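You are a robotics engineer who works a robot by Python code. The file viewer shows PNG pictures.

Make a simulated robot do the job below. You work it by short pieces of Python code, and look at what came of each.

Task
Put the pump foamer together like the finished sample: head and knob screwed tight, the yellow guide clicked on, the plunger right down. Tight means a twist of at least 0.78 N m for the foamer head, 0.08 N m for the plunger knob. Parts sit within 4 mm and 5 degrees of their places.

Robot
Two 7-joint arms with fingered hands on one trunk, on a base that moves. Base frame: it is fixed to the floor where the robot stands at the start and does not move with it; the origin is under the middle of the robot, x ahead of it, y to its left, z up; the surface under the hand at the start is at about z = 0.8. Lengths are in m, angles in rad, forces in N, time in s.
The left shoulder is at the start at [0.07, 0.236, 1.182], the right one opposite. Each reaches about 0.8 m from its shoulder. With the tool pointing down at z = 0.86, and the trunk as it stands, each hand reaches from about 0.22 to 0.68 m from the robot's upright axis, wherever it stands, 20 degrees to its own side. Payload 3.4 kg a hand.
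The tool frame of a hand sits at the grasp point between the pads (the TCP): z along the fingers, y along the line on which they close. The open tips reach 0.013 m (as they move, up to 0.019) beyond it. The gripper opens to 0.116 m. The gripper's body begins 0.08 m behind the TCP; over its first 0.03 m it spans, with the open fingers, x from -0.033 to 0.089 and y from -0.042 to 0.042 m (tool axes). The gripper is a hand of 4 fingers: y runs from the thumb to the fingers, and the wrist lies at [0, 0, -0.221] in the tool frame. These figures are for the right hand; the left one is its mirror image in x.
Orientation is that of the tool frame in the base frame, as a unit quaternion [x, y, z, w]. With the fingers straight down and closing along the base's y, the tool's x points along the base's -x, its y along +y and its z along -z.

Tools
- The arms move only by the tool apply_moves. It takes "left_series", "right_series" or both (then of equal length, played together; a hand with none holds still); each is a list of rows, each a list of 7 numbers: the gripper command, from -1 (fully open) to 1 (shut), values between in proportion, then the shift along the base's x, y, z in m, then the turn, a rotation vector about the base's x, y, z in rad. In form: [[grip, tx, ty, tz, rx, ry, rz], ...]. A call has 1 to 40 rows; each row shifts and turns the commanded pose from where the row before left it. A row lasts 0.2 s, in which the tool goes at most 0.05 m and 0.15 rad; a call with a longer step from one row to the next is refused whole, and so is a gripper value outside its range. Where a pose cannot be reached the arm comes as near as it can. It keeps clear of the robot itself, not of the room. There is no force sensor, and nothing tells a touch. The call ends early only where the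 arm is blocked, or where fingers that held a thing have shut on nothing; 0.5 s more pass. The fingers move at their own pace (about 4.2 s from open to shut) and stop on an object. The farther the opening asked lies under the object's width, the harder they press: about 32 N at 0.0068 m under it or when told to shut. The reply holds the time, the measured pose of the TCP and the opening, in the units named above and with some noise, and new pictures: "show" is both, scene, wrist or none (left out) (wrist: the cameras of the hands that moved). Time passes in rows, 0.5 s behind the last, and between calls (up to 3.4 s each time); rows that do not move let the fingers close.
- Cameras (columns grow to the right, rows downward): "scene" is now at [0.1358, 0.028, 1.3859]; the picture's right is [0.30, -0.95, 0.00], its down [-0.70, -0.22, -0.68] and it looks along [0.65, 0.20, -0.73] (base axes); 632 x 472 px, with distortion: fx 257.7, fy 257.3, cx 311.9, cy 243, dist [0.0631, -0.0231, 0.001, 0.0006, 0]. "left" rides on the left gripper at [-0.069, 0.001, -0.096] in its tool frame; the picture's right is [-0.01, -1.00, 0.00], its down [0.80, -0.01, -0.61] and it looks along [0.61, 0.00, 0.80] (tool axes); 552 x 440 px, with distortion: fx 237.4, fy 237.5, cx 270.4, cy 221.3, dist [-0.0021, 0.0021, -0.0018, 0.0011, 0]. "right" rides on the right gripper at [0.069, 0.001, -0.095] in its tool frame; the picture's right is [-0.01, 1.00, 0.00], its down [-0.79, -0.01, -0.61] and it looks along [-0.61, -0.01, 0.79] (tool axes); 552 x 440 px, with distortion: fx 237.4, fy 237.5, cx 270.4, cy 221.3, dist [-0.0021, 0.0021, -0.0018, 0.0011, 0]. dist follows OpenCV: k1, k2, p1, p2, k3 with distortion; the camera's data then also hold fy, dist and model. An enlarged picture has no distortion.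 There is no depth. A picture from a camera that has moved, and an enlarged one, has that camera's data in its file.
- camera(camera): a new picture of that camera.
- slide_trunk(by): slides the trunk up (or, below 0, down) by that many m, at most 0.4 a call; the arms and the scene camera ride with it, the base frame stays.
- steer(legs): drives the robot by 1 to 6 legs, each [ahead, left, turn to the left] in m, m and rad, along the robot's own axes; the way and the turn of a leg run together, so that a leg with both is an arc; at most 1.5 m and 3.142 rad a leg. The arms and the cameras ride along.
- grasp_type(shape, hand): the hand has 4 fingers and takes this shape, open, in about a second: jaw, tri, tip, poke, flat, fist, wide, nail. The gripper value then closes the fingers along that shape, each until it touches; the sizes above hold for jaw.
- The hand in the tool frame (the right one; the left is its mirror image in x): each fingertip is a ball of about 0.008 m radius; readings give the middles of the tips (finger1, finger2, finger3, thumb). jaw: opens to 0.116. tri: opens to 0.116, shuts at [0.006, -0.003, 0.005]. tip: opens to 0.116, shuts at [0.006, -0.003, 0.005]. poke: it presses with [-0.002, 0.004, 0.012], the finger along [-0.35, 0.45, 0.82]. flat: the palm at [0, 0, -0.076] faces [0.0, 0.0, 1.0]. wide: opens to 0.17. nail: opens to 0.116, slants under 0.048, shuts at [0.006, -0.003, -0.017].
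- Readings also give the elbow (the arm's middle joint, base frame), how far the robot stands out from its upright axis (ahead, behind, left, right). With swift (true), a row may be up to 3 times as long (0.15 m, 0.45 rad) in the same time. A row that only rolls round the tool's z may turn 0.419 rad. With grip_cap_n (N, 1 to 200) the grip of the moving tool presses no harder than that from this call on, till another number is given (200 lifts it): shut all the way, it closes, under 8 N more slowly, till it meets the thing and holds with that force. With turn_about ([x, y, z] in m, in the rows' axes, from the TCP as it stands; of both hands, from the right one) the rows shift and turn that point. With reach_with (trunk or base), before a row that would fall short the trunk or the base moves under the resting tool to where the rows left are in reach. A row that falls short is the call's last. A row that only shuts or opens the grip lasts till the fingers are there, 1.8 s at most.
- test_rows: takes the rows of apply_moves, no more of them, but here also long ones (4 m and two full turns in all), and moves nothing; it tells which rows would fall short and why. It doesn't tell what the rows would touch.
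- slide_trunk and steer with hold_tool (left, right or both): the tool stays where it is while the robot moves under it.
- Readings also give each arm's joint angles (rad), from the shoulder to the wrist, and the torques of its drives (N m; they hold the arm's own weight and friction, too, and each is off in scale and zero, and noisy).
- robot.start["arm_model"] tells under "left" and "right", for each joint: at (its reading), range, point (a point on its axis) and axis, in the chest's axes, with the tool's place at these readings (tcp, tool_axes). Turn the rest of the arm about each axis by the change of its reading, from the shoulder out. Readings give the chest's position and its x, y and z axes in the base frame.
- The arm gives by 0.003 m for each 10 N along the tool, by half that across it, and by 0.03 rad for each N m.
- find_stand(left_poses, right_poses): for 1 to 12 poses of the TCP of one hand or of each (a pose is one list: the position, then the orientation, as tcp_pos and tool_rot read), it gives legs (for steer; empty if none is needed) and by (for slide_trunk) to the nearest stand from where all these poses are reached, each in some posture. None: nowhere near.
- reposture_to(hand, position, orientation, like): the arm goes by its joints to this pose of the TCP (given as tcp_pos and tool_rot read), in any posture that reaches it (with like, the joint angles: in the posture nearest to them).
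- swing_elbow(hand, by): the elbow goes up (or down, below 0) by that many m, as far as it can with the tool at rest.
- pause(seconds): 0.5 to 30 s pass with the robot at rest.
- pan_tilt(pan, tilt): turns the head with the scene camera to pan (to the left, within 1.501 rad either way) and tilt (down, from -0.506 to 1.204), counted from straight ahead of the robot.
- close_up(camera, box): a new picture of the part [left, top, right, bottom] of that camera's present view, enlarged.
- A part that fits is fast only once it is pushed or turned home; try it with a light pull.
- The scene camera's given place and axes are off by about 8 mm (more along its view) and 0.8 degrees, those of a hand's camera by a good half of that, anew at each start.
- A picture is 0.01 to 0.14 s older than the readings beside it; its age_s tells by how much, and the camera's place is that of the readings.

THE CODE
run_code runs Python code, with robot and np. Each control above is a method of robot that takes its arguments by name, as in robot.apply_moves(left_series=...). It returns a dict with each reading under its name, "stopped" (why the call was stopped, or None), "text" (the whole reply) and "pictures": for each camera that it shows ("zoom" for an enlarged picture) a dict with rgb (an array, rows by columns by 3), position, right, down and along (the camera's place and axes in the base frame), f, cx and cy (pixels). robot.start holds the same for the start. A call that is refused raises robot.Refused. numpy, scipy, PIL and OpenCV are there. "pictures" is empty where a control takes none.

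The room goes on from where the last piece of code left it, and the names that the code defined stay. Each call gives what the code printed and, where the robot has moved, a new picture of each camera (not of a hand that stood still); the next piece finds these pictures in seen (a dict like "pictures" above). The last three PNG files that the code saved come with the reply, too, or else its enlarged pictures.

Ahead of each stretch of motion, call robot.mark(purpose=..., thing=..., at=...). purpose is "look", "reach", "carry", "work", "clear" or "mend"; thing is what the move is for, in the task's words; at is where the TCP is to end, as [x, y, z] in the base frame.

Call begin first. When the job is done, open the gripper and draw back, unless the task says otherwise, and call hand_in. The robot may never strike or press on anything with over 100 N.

Request:
begin()

```text
The code runs in /workdir/runs/start0.
time_s: 0.0
left_tcp_pos: [0.3291, 0.4656, 1.1707]
left_tool_rot: [0.001, 1.0, 0.0, -0.001]
left_width: 0.1156
left_shape: jaw
left_fingertips: [[-0.0191, 0.0666, 0.0053], [0.0186, 0.0658, 0.0052], [0.0189, -0.0658, 0.0046], [-0.0181, -0.0664, 0.0055]]
left_joint angles: [0.503, 2.058, -0.161, 1.812, -1.051, 1.815, -1.428]
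left_joint torques: [2.1, 8.68, 4.58, -2.0, 0.16, -0.09, 0.05]
left_elbow: [0.0358, 0.4796, 1.3038]
right_tcp_pos: [0.4459, 0.011, 1.1402]
right_tool_rot: [0.0, 1.0, -0.001, -0.001]
right_width: 0.1159
right_shape: jaw
right_fingertips: [[0.0195, 0.0655, 0.0053], [-0.0193, 0.0662, 0.0051], [-0.0194, -0.0661, 0.0055], [0.0189, -0.066, 0.0046]]
right_joint angles: [1.709, 0.133, -1.164, 1.381, 1.632, -2.011, -0.281]
right_joint torques: [12.65, 0.29, 4.34, -0.36, -0.07, -0.04, 0.13]
right_elbow: [0.3425, -0.245, 1.2287]
trunk travel left (down, up): [-0.689, 0.251]
robot x, y, heading: [-0.0019, 0.0014, 0.001]
stands out: [0.49, 0.263, 0.549, 0.315]
chest position: [0.0025, 0.0023, 1.1814]
chest axes: [[1.0, 0.0, -0.0022], [0.0, 1.0, -0.0016], [0.0022, 0.0016, 1.0]]
head pan, tilt: [0.302, 0.822]
at 0 s; pictures: scene, right, left
```

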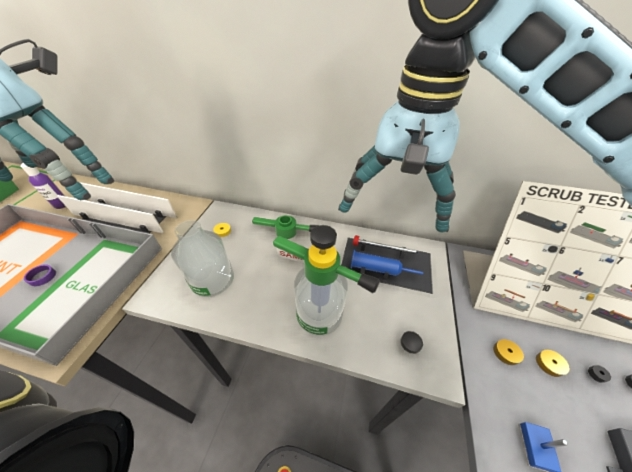

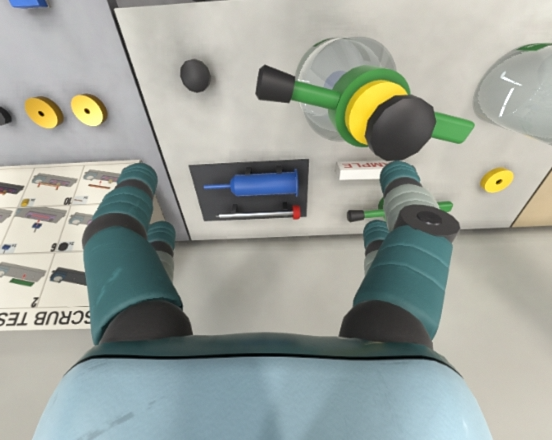

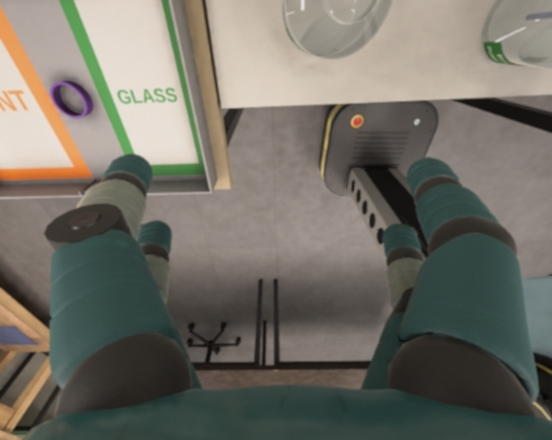

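```python
import json
from PIL import Image
s=robot.start
print(s.keys())
print(json.dumps(s['arm_model'],default=lambda o:np.array(o).tolist()))
for k,v in s['pictures'].items():
    print(k,{a:b for a,b in v.items() if a!='rgb'})
z1=robot.close_up(camera='scene',box=[260,200,400,345])
z2=robot.close_up(camera='scene',box=[330,220,450,310])
z3=robot.close_up(camera='scene',box=[160,200,330,310])
print(z1['text']); print({a:(b if a!='rgb' else b.shape) for a,b in z1['pictures']['zoom'].items()})
```

```text
dict_keys(['stopped', 'text', 'time_s', 'left_tcp_pos', 'left_tool_rot', 'left_width', 'left_shape', 'left_fingertips', 'left_joint angles', 'left_joint torques', 'left_elbow', 'right_tcp_pos', 'right_tool_rot', 'right_width', 'right_shape', 'right_fingertips', 'right_joint angles', 'right_joint torques', 'right_elbow', 'trunk travel left (down, up)', 'robot x, y, heading', 'stands out', 'chest position', 'chest axes', 'head pan, tilt', 'pictures', 'arm_model'])
{"left": {"at": [0.50213, 2.05809, -0.16022, 1.81183, -1.05104, 1.81567, -1.42768], "range": [[-1.15192, 2.96706], [-0.40143, 2.56563], [-2.56563, 2.56563], [0.03491, 2.51327], [-2.86234, 2.86234], [-2.00713, 2.00713], [-3.00197, 3.00197]], "point": [[0.0674, 0.1673, 0.0005], [0.0674, 0.2342, 0.0006], [0.0489, 0.3066, 0.0344], [0.0323, 0.4778, 0.1233], [0.1256, 0.4894, 0.161], [0.3236, 0.4607, 0.2116], [0.3238, 0.4609, 0.1566]], "axis": [[0.0, -1.0, -0.0016], [0.8755, -0.0008, 0.4832], [0.2262, -0.8829, -0.4114], [0.2819, 0.4636, -0.84], [-0.9594, 0.1389, -0.2453], [0.1425, 0.9898, 0.0028], [-0.0034, -0.0023, 1.0]], "slides": [false, false, false, false, false, false, false], "tcp": [0.3243, 0.4612, -0.0098], "tool_axes": [[-1.0, -0.0001, -0.0034], [-0.0001, 1.0, 0.0023], [0.0034, 0.0023, -1.0]]}, "right": {"at":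 [1.70885, 0.13334, -1.16413, 1.38125, 1.63276, -2.01097, -0.28082], "range": [[-1.15192, 2.96706], [-0.40143, 2.56563], [-2.56563, 2.56563], [0.03491, 2.51327], [-2.86234, 2.86234], [-2.00713, 2.00713], [-3.00197, 3.00197]], "point": [[0.0674, -0.1711, 0.0], [0.0674, -0.238, -0.0001], [0.148, -0.2489, 0.0112], [0.3377, -0.2483, 0.0495], [0.3892, -0.1727, 0.0928], [0.4407, 0.0065, 0.1813], [0.4409, 0.0066, 0.1263]], "axis": [[0.0, -1.0, -0.0016], [0.1398, 0.0016, -0.9902], [0.9814, -0.1332, 0.1383], [-0.1805, -0.3934, 0.9015], [0.2494, 0.8683, 0.4289], [0.9608, -0.2773, 0.0027], [0.0034, 0.0022, -1.0]], "slides": [false, false, false, false, false, false, false], "tcp": [0.4415, 0.007, -0.0401], "tool_axes": [[-1.0, 0.0002, -0.0034], [0.0002, 1.0, 0.0022], [0.0034, 0.0022, -1.0]]}}
scene {'position': array([0.1358, 0.028 , 1.3859]), 'right': array([ 2.966e-01, -9.550e-01,  9.000e-04]), 'down': array([-0.7014, -0.2185, -0.6785]), 'along': array([ 0.6481,  0.2006, -0.7346]), 'f': 257.7, 'cx': 311.9, 'cy': 243.0, 'fy': 257.3, 'dist': array([ 0.0631, -0.0231,  0.001 ,  0.0006,  0.    ]), 'model': 'radial', 'age_s': 0.105}
right {'position': array([0.3762, 0.0115, 1.2356]), 'right': array([ 8.7e-03,  1.0e+00, -4.0e-04]), 'down': array([ 0.796 , -0.0068,  0.6053]), 'along': array([ 0.6052, -0.0055, -0.796 ]), 'f': 237.4, 'cx': 270.4, 'cy': 221.3, 'fy': 237.5, 'dist': array([-0.0021,  0.0021, -0.0018,  0.0011,  0.    ]), 'model': 'radial', 'age_s': 0.114}
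left {'position': array([0.3994, 0.4672, 1.2659]), 'right': array([ 9.4e-03, -1.0e+00, -2.0e-04]), 'down': array([-0.7941, -0.0075,  0.6077]), 'along': array([-0.6077, -0.0056, -0.7941]), 'f': 237.4, 'cx': 270.4, 'cy': 221.3, 'fy': 237.5, 'dist': array([-0.0021,  0.0021, -0.0018,  0.0011,  0.    ]), 'model': 'radial', 'age_s': 0.121}
3.28 times; it has an f, cx and cy of its own
{'position': array([0.1358, 0.028 , 1.3859]), 'right': array([ 2.966e-01, -9.550e-01,  9.000e-04]), 'down': array([-0.7014, -0.2185, -0.6785]), 'along': array([ 0.6481,  0.2006, -0.7346]), 'f': 844.7, 'cx': 257.6, 'cy': 141.0, 'age_s': 0.105, 'rgb': (472, 632, 3)}
at 0 s; pictures: 002_zoom.png, 003_zoom.png, 004_zoom.png
```

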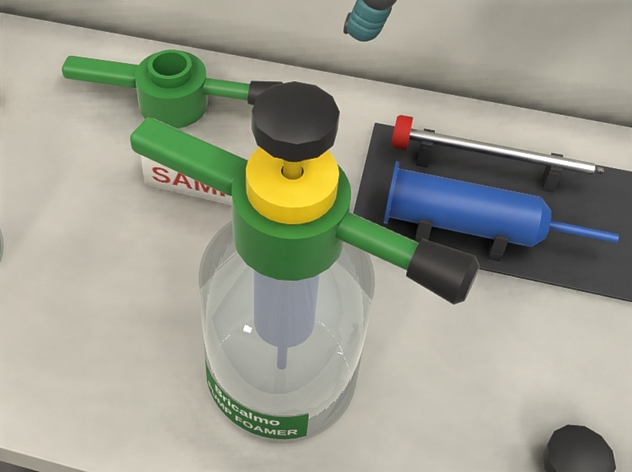

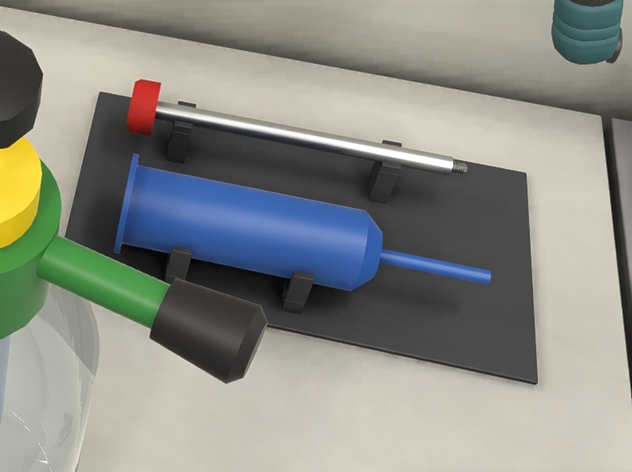

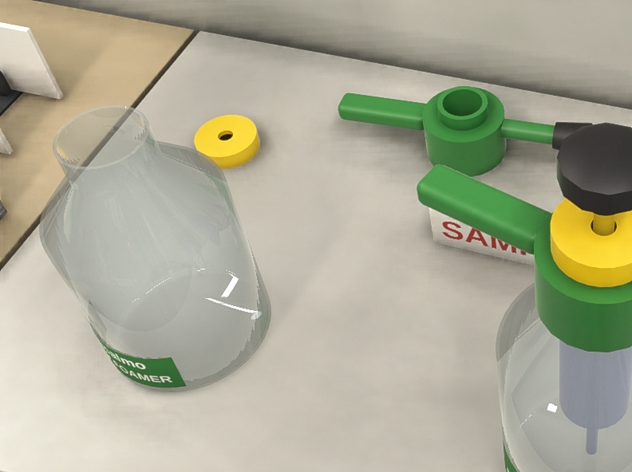

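```python
r1=robot.close_up(camera='right',box=[180,140,330,240])
r2=robot.close_up(camera='right',box=[245,20,485,190])
l1=robot.close_up(camera='left',box=[260,0,552,120])
```

```text
at 0 s; pictures: 005_zoom.png, 006_zoom.png, 007_zoom.png
```

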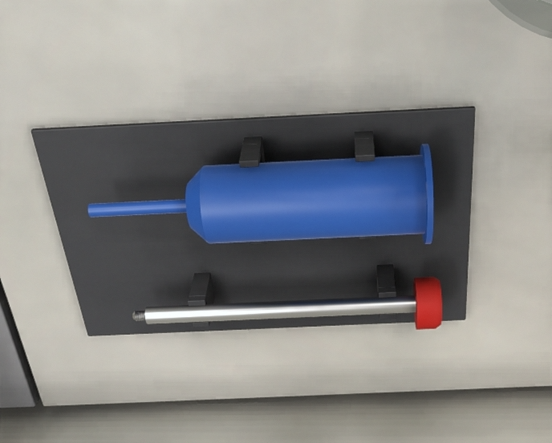

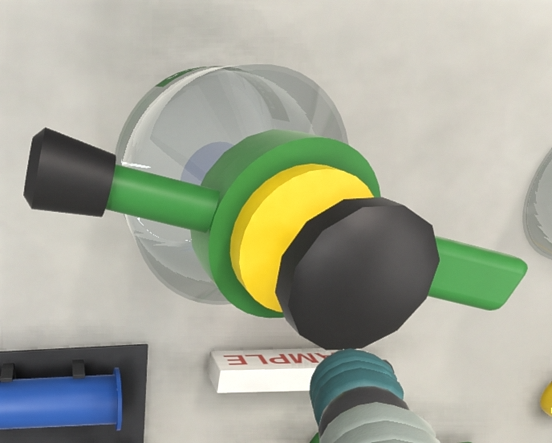

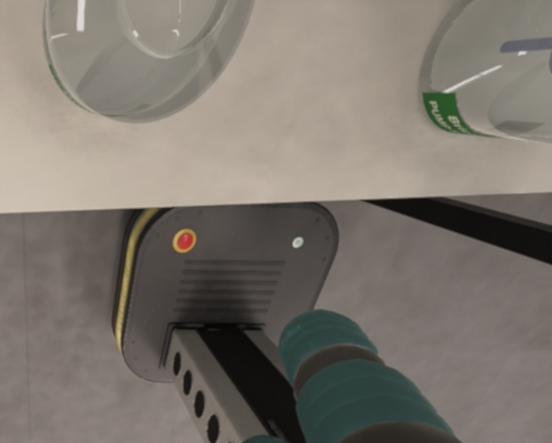

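```python
z4=robot.close_up(camera='scene',box=[245,195,335,265])
z5=robot.close_up(camera='scene',box=[165,205,255,275])
z6=robot.close_up(camera='scene',box=[370,310,460,380])
```

```text
at 0 s; pictures: 008_zoom.png, 009_zoom.png, 010_zoom.png
```

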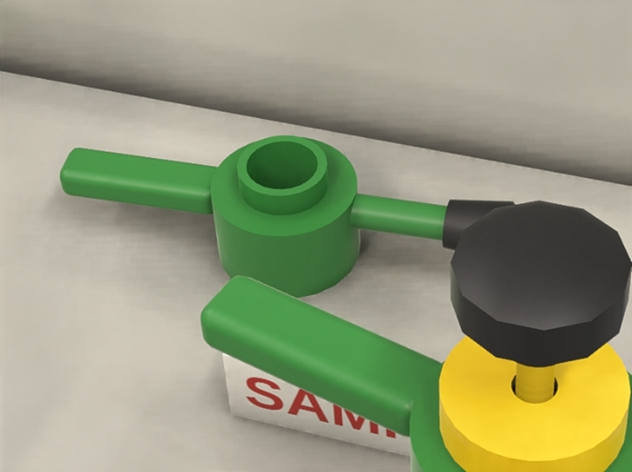

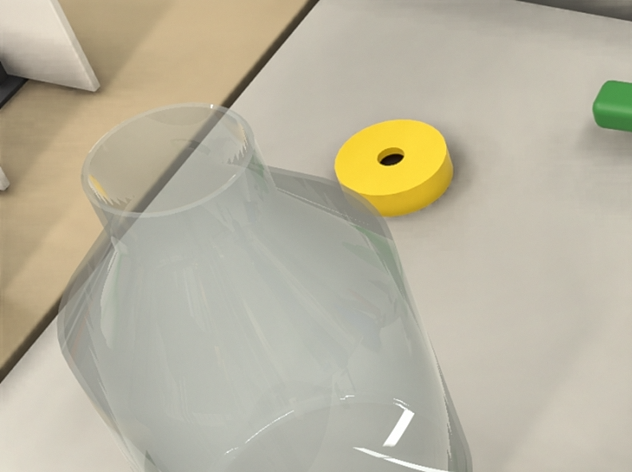

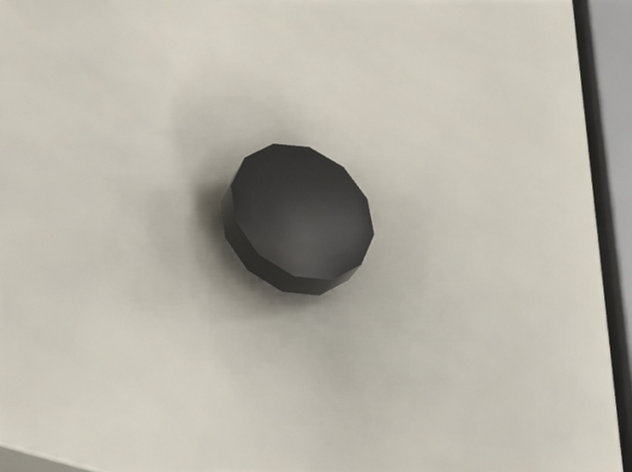

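```python
import cv2
from scipy.spatial.transform import Rotation as Rot
from scipy.optimize import least_squares
np.set_printoptions(precision=4,suppress=True,linewidth=160)
def KD(p):
    K=np.array([[p['f'],0,p['cx']],[0,p.get('fy',p['f']),p['cy']],[0,0,1.]])
    return K,np.array(p.get('dist',np.zeros(5)),float)
def Rc(p): return np.array([p['right'],p['down'],p['along']]).T
def ray(p,u,v):
    K,D=KD(p)
    x=cv2.undistortPoints(np.array([[[u,v]]],float),K,D)[0,0]
    d=Rc(p)@np.array([x[0],x[1],1.]); return np.array(p['position'],float),d/np.linalg.norm(d)
def proj(p,P):
    K,D=KD(p); P=np.atleast_2d(np.array(P,float))
    Q=(P-p['position'])@np.linalg.inv(Rc(p)).T
    return cv2.projectPoints(Q,np.zeros(3),np.zeros(3),K,D)[0][:,0]
def onz(p,u,v,z):
    o,d=ray(p,u,v); return o+d*(z-o[2])/d[2]
def tri(*obs):
    A=np.zeros((3,3));b=np.zeros(3);rs=[ray(*o) for o in obs]
    for o,d in rs:
        M=np.eye(3)-np.outer(d,d);A+=M;b+=M@o
    P=np.linalg.solve(A,b)
    return P,[round(float(np.linalg.norm(np.cross(P-o,d))),4) for o,d in rs]
Z=lambda r:r['pictures']['zoom']
S0,R0,L0=[s['pictures'][k] for k in('scene','right','left')]
print('mat corners')
print(tri((Z(z2),100,92),(Z(r1),466,319)))
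print(tri((Z(z2),526,173),(Z(r1),88,335)))
print(tri((Z(z2),537,381),(Z(r1),32,129)))
print('rod tip',tri((Z(z2),467,168),(Z(r1),132,316)))
print('rod shoulder',tri((Z(z2),453,165),(Z(r1),146,316)))
print('rod at piston',tri((Z(z2),157,110),(Z(r1),416,307)))
print('tube tip',tri((Z(z2),490,277),(Z(r1),89,210)))
print('tube root',tri((Z(z2),382,257),(Z(r1),186,206)))
print('knob',tri((S0,411.5,341),(R0,195,75)))
print('guide',tri((S0,221,228.5),(R0,498,180.5)))
print('sample knob',tri((Z(z1),296,113),(Z(r2),360,273)))
print('table corner',tri((S0,447,241),(R0,190,240)), tri((S0,465,404),(R0,115,7)))
```

```text
mat corners
(array([0.6542, 0.081 , 0.8559]), [0.0003, 0.0003])
(array([ 0.6902, -0.1431,  0.8242]), [0.0066, 0.0066])
(array([ 0.564 , -0.1521,  0.8133]), [0.0065, 0.0065])
rod tip (array([ 0.6471, -0.1028,  0.8635]), [0.0058, 0.0058])
rod shoulder (array([ 0.6461, -0.0954,  0.8647]), [0.0061, 0.0061])
rod at piston (array([0.6296, 0.0497, 0.8779]), [0.0013, 0.0013])
tube tip (array([ 0.5909, -0.1188,  0.8503]), [0.0061, 0.0061])
tube root (array([ 0.585 , -0.0679,  0.8553]), [0.0051, 0.0051])
knob (array([ 0.4161, -0.1048,  0.8282]), [0.0047, 0.0047])
guide (array([0.6092, 0.4714, 0.8104]), [0.008, 0.008])
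sample knob (array([0.4207, 0.094 , 1.0866]), [0.0034, 0.0034])
table corner (array([ 0.7414, -0.1839,  0.8321]), [0.0087, 0.0087]) (array([ 0.3387, -0.2134,  0.7914]), [0.0073, 0.0073])
at 0 s; pictures: none, as the robot has not moved
```

```python
for n,(u,v,z) in dict(tFL=(123,309,.8),tBL=(214,201,.8),tBR=(447,241,.8),tFR=(465,404,.8),knob=(411.5,341,.82),guide=(221,228.5,.815),head=(285,219,.855),trayFR=(57,365,.86),trayBR=(156,236,.86)).items():
    print(n,onz(S0,u,v,z))
for n,(u,v,z) in dict(tBR=(190,240,.8),tFR=(115,7,.8),tBL=(510,228,.8),knob=(195,75,.82),guide=(498,180.5,.815)).items():
    print('R',n,onz(R0,u,v,z))
print('L tFL',onz(L0,221,108,.8),onz(L0,552,94,.8))
for pt in [(100,92),(526,173),(537,381)]: print('S mat',onz(Z(z2),*pt,.802))
for pt in [(466,319),(88,335),(32,129),(475,107)]: print('R mat',onz(Z(r1),*pt,.802))
h1=robot.close_up(camera='scene',box=[320,90,500,240])
h2=robot.close_up(camera='scene',box=[0,30,200,220])
h3=robot.close_up(camera='right',box=[440,20,552,210])
```

```text
tFL [0.3055 0.5642 0.8   ]
tBL [0.745  0.5863 0.8   ]
tBR [ 0.7843 -0.2055  0.8   ]
tFR [ 0.3379 -0.2175  0.8   ]
knob [ 0.4212 -0.1116  0.82  ]
guide [0.6139 0.4765 0.815 ]
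head [0.6755 0.2815 0.855 ]
trayFR [0.1598 0.5365 0.86  ]
trayBR [0.4959 0.5958 0.86  ]
R tBR [ 0.7636 -0.1896  0.8   ]
R tFR [ 0.3387 -0.2011  0.8   ]
R tBL [0.7332 0.5714 0.8   ]
R knob [ 0.4165 -0.1021  0.82  ]
R guide [0.6    0.4563 0.815 ]
L tFL [0.2998 0.5559 0.8   ] [ 0.3258 -0.0245  0.8   ]
S mat [0.7071 0.0866 0.802 ]
S mat [ 0.7162 -0.1569  0.802 ]
S mat [ 0.5753 -0.1625  0.802 ]
R mat [0.6934 0.0905 0.802 ]
R mat [ 0.7038 -0.1443  0.802 ]
R mat [ 0.567  -0.1495  0.802 ]
R mat [0.5568 0.0838 0.802 ]
at 0 s; pictures: 011_zoom.png, 012_zoom.png, 013_zoom.png
```

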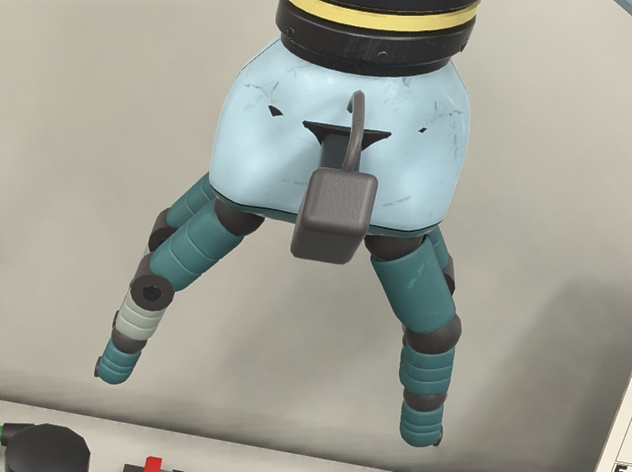

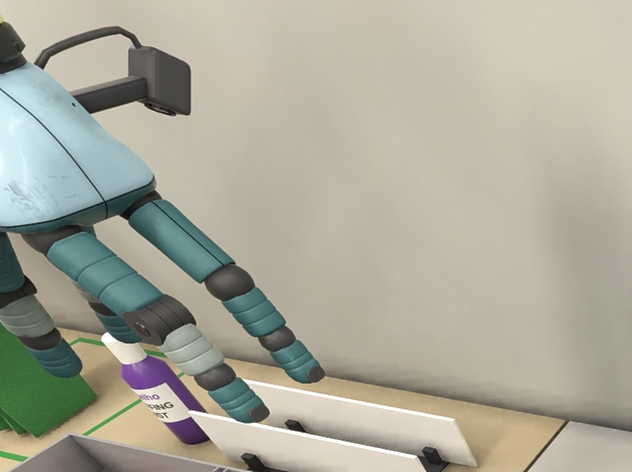

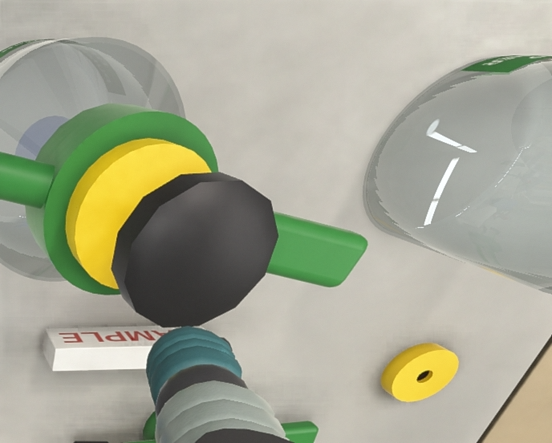

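```python
def pose(r,h): return np.array(r[h+'_tcp_pos'],float),Rot.from_quat(r[h+'_tool_rot']).as_matrix()
def tipsW(r,h):
    p,R=pose(r,h); return p+np.array(r[h+'_fingertips'])@R.T
def sphere_out(p,C,r,n=60):
    d=C-p['position'];L=np.linalg.norm(d);d=d/L
    a=np.cross(d,[0.3,0.2,1]);a/=np.linalg.norm(a);b=np.cross(d,a)
    t=np.linspace(0,2*np.pi,n)
    return C-d*r*r/L+r*np.sqrt(1-r*r/L/L)*(np.outer(np.cos(t),a)+np.outer(np.sin(t),b))
def poly(im,uv,col=(255,0,0),closed=False):
    cv2.polylines(im,[np.round(np.clip(uv,-5000,5000)*16).astype(np.int32)],closed,col,1,cv2.LINE_AA,4)
def zoomat(cam,uv,w=None):
    W,H=(632,472) if cam=='scene' else (552,440)
    w=w or W/6; h=w*H/W
    l=min(max(uv[0]-w/2,0),W-w);t=min(max(uv[1]-h/2,0),H-h)
    return robot.close_up(camera=cam,box=[float(l),float(t),float(l+w),float(t+h)])
TW=np.vstack([tipsW(s,'right'),tipsW(s,'left')])
print(proj(S0,TW))
tz=[];ims=[]
for i in (0,3,4,5):
    r=zoomat('scene',proj(S0,TW[i])[0]);p=Z(r);tz.append(p);im=p['rgb'].copy()
    for C in TW: poly(im,proj(p,sphere_out(p,C,.008)))
    ims.append(im)
print(r.keys())
Image.fromarray(np.vstack([np.hstack(ims[:2]),np.hstack(ims[2:])])).save('a.png')
hz={}
for cam,P0,f in (('right',R0,'b.png'),('left',L0,'c.png')):
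    T=tipsW(s,cam);ims=[];hz[cam]=[]
    for i in range(4):
        p=Z(zoomat(cam,proj(P0,T[i])[0]));hz[cam].append(p);im=p['rgb'].copy()
        for C in T: poly(im,proj(p,sphere_out(p,C,.008)))
        ims.append(im)
    Image.fromarray(np.vstack([np.hstack(ims[:2]),np.hstack(ims[2:])])).save(f)
```

```text
[[338.6575 213.3347]
 [343.9084 197.7723]
 [433.0674 213.946 ]
 [433.3015 231.0427]
 [ 32.1281 170.1357]
 [  6.0228 184.1685]
 [ 80.2436 201.7678]
 [104.5016 186.7622]]
dict_keys(['stopped', 'text', '6.19 times; it has an f, cx and cy of its own', 'pictures'])
at 0 s; pictures: a.png, b.png, c.png
```

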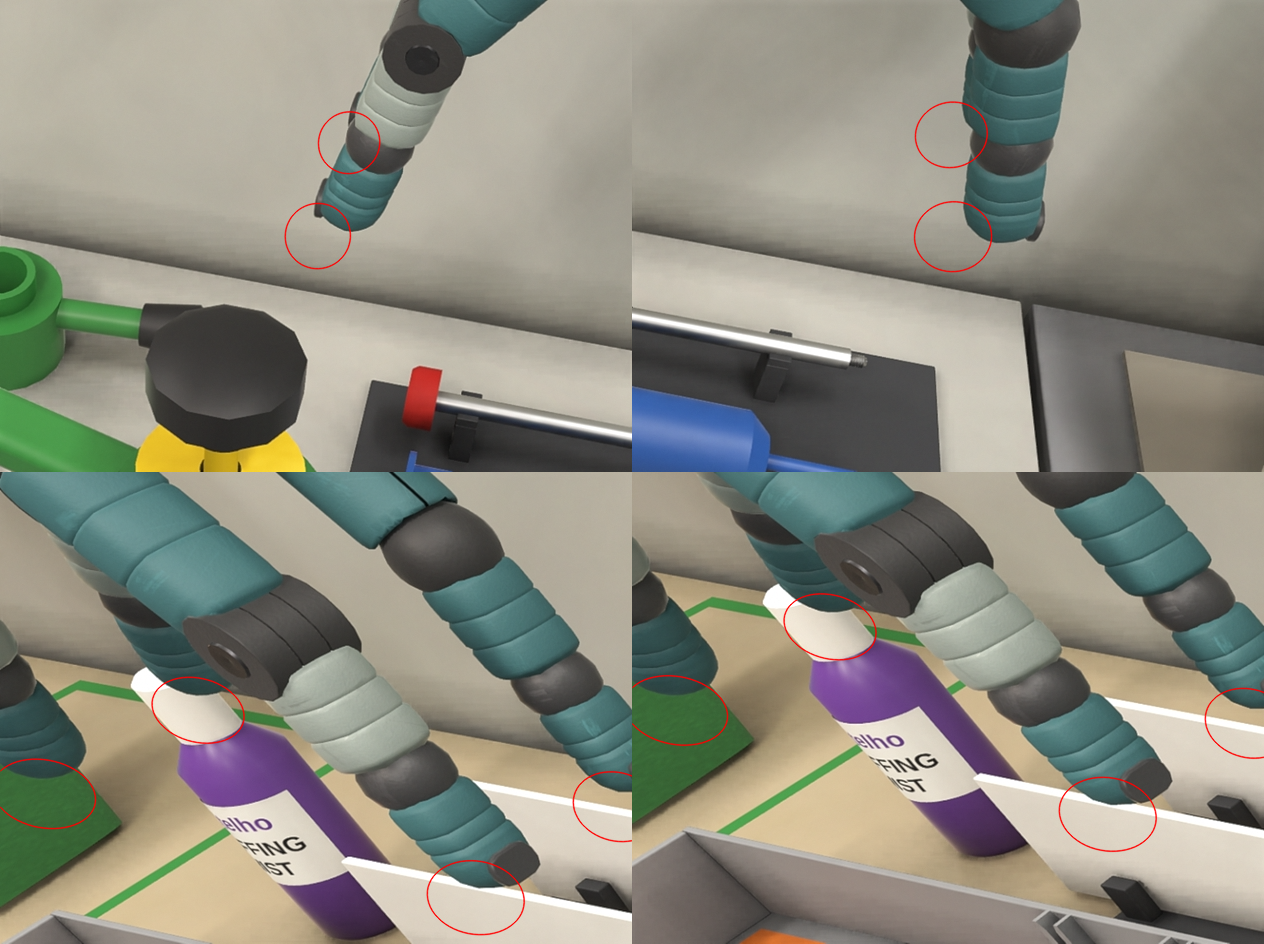

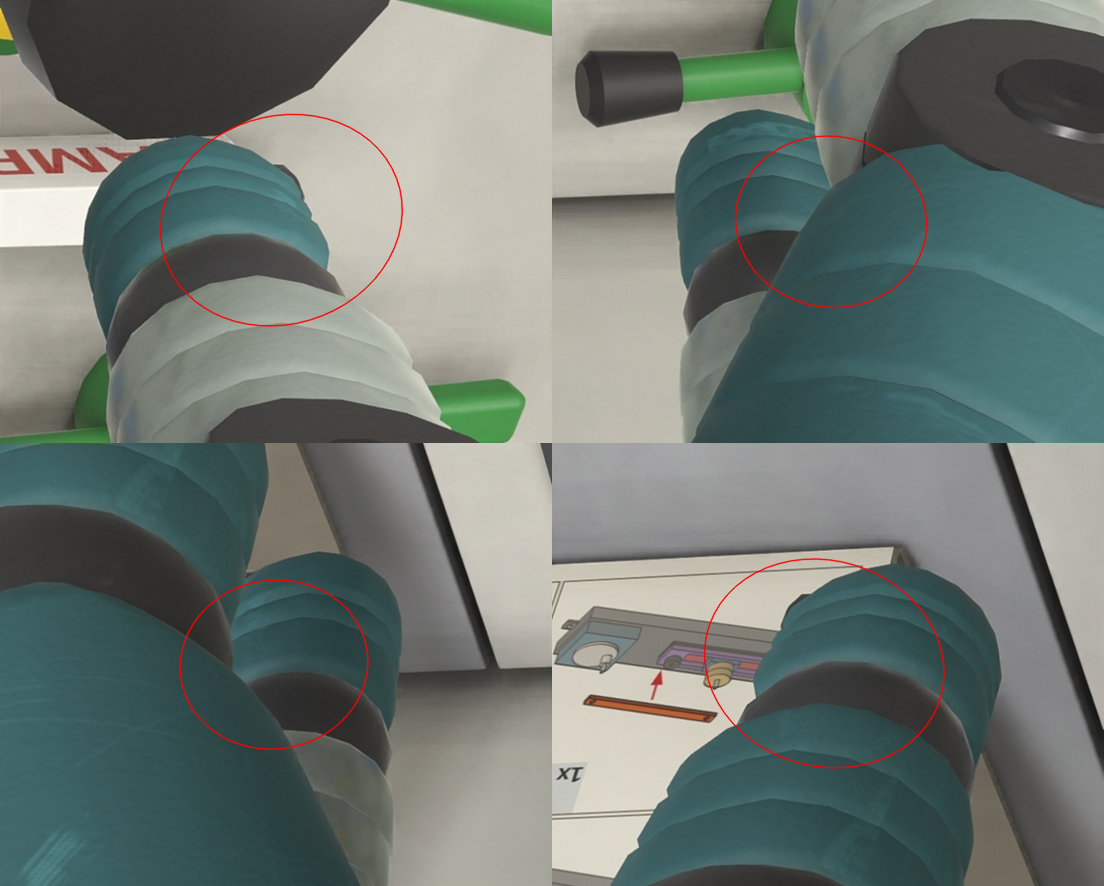

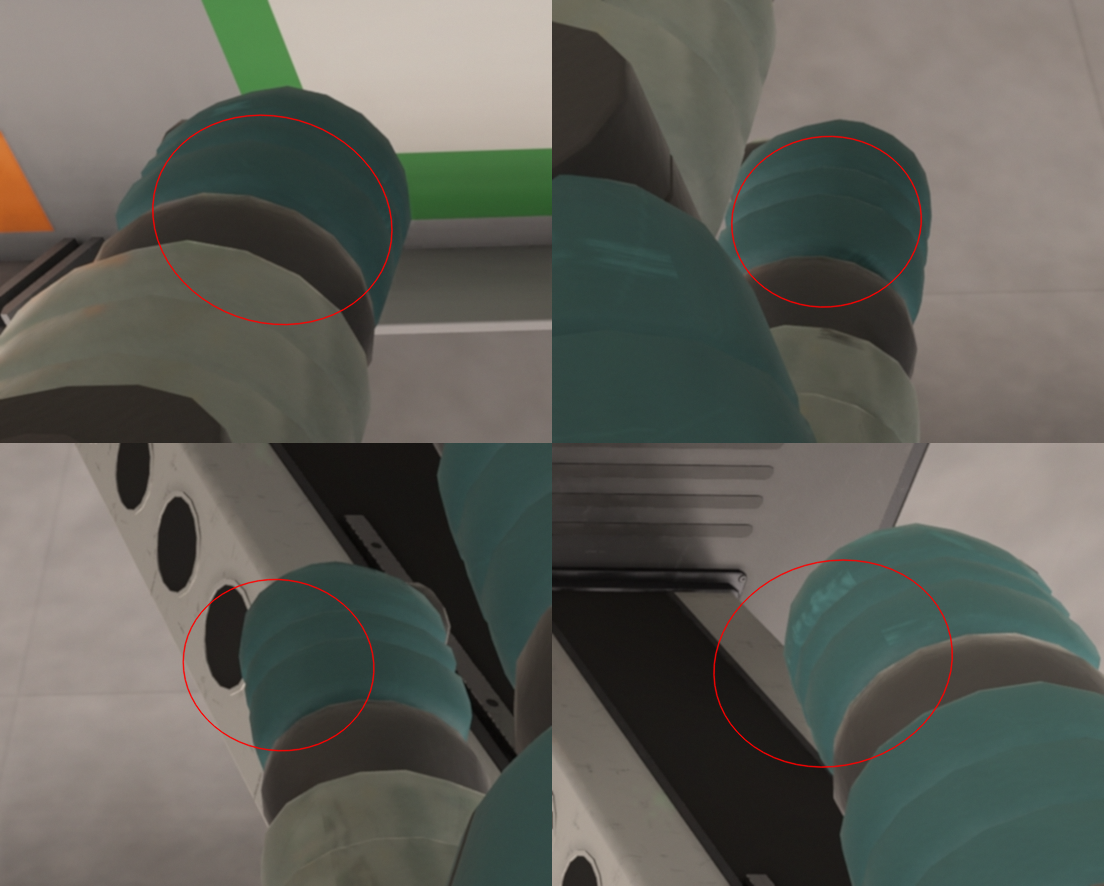

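```python
import time
def mosaic(cam,k=3,box=None):
    W,H=(632,472) if cam=='scene' else (552,440)
    f0,cx0,cy0=(257.7,311.9,243.) if cam=='scene' else (237.4,270.4,221.3)
    l,t,r_,b=box or (0,0,W,H)
    l=max(l,0);t=max(t,0);r_=min(r_,W);b=min(b,H)
    w,h=W/k,H/k
    nx=max(1,int(np.ceil((r_-l-w)/(w*.88)))+1);ny=max(1,int(np.ceil((b-t-h)/(h*.88)))+1)
    F=f0*k;CX=(cx0-l)*k;CY=(cy0-t)*k;OW,OH=int((r_-l)*k),int((b-t)*k)
    acc=np.zeros((OH,OW,3),np.float32);wt=np.zeros((OH,OW),np.float32);ps=[]
    wx=np.minimum(np.arange(W),np.arange(W)[::-1])+.01;wy=np.minimum(np.arange(H),np.arange(H)[::-1])+.01
    for x in (np.linspace(l,r_-w,nx) if nx>1 else [min(max((l+r_-w)/2,0),W-w)]):
        for y in (np.linspace(t,b-h,ny) if ny>1 else [min(max((t+b-h)/2,0),H-h)]):
            p=Z(robot.close_up(camera=cam,box=[float(x),float(y),float(min(x+w,W)),float(min(y+h,H))]));ps.append(p)
            hh,ww=p['rgb'].shape[:2]
            wx=np.minimum(np.arange(ww),np.arange(ww)[::-1])+.01;wy=np.minimum(np.arange(hh),np.arange(hh)[::-1])+.01
            wm=np.minimum.outer(wy,wx).astype(np.float32)
            a=F/p['f'];M=np.array([[a,0,CX-a*p['cx']],[0,a,CY-a*p['cy']]])
            w_=cv2.warpAffine(wm,M,(OW,OH));acc+=cv2.warpAffine(p['rgb'].astype(np.float32),M,(OW,OH),borderMode=cv2.BORDER_REPLICATE)*w_[...,None];wt+=w_
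    out={a:np.mean([q[a] for q in ps],0) for a in('position','right','down','along')}
    out.update(f=F,cx=CX,cy=CY,rgb=(acc/np.maximum(wt,1e-6)[...,None]).clip(0,255).astype(np.uint8),cam=cam,spread=np.std([q['position'] for q in ps],0))
    return out
t0=time.time()
V={}
V['S0']=mosaic('scene',4);V['R0']=mosaic('right',4);V['L0']=mosaic('left',4,box=(0,0,552,220))
print(time.time()-t0,[v['spread'] for v in V.values()])
Image.fromarray(V['S0']['rgb'][600:1700,0:1300]).save('a.png')
Image.fromarray(V['S0']['rgb'][600:1700,1228:]).save('b.png')
Image.fromarray(V['L0']['rgb'][:,:1600]).save('c.png')
```

```text
34.35646986961365 [array([0., 0., 0.]), array([0., 0., 0.]), array([0., 0., 0.])]
at 0 s; pictures: a.png, b.png, c.png
```

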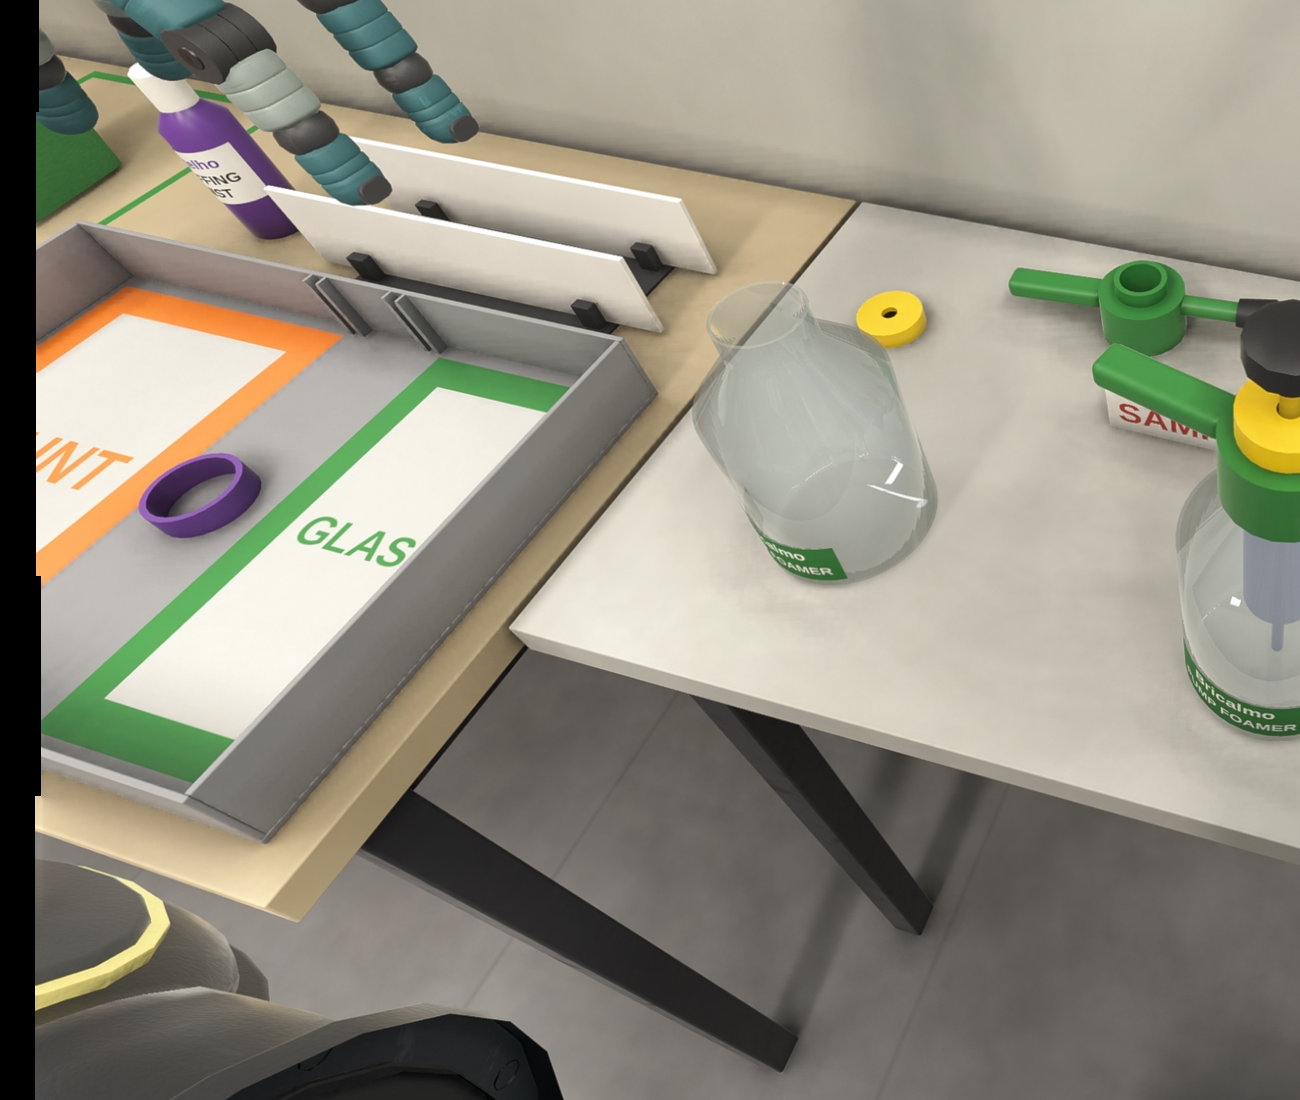

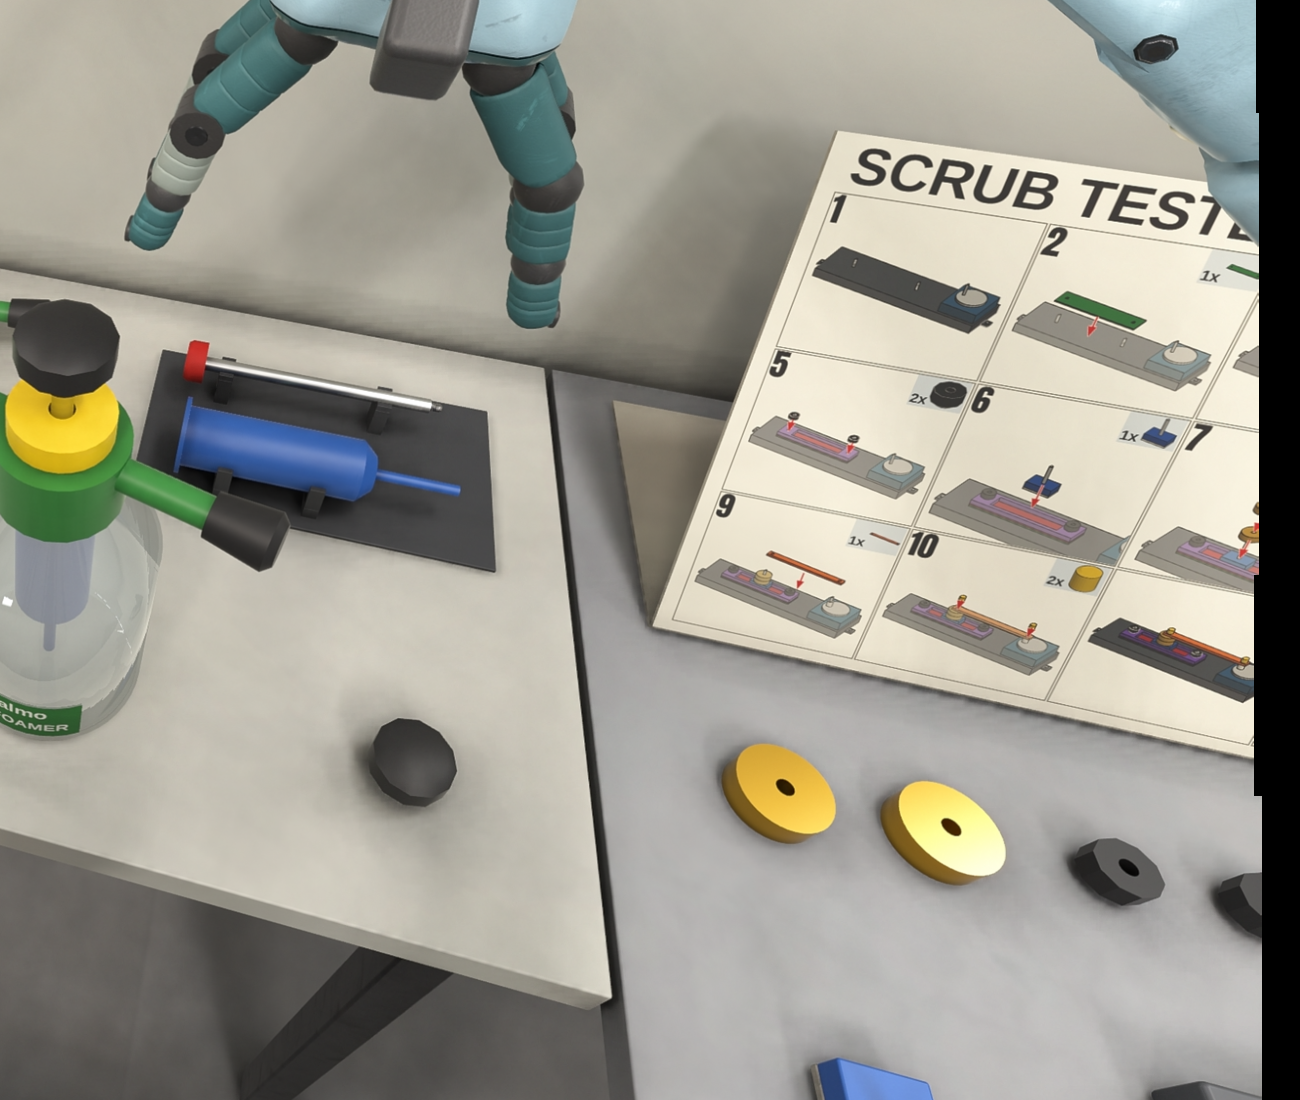

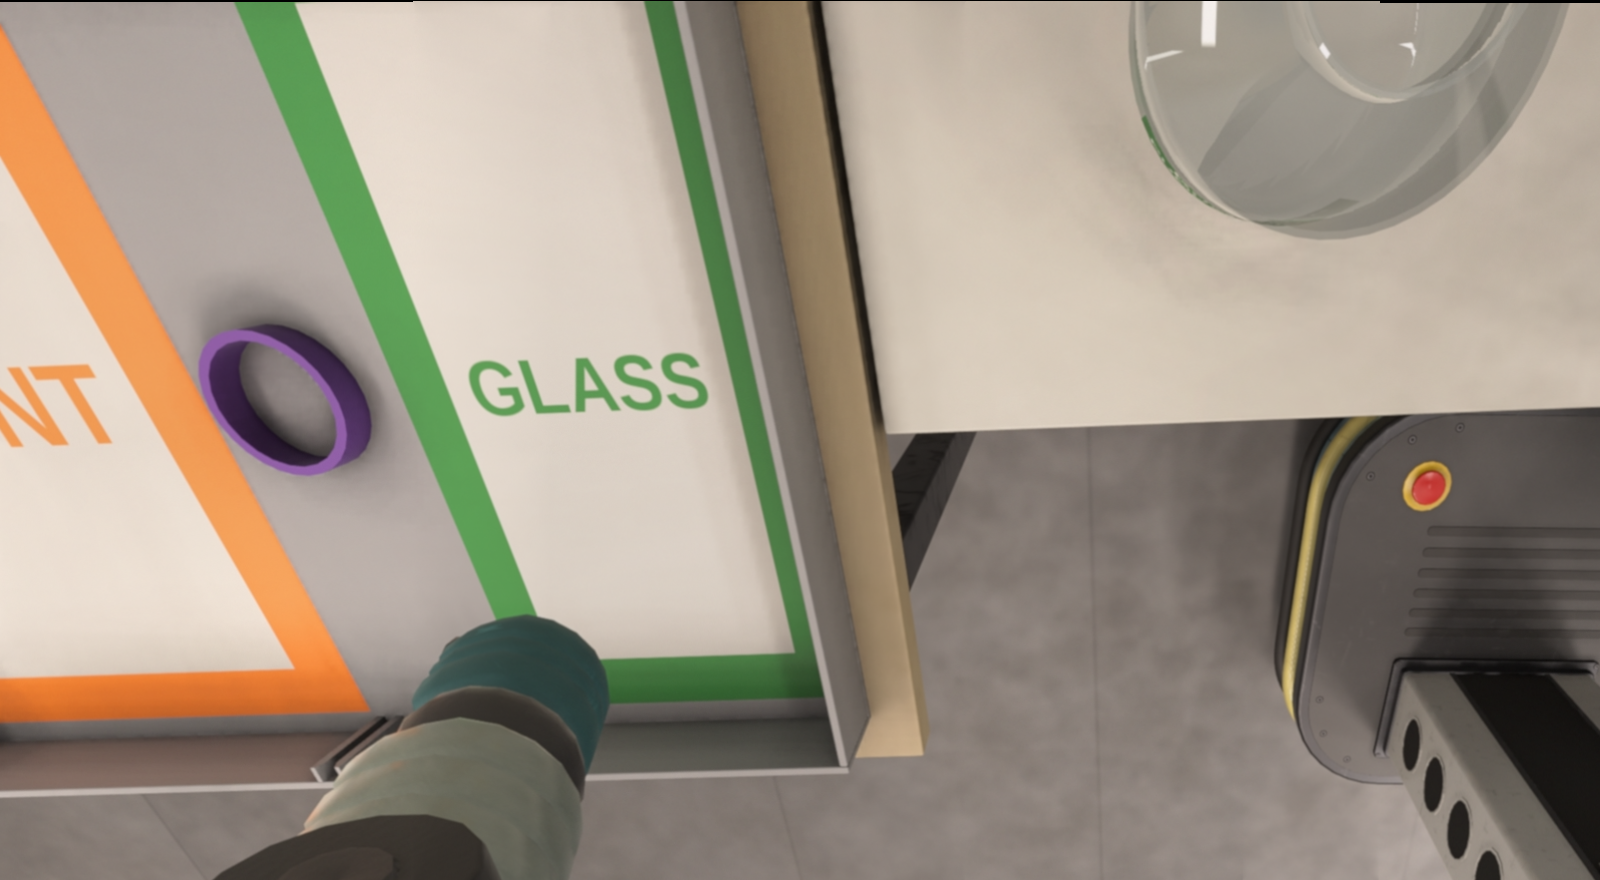

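```python
Image.fromarray(V['R0']['rgb'][0:1350,0:1300]).save('a.png')
Image.fromarray(V['R0']['rgb'][0:1100,1000:]).save('b.png')
Image.fromarray(V['L0']['rgb'][:500,1600:]).save('c.png')
```

```text
at 0 s; pictures: a.png, b.png, c.png
```

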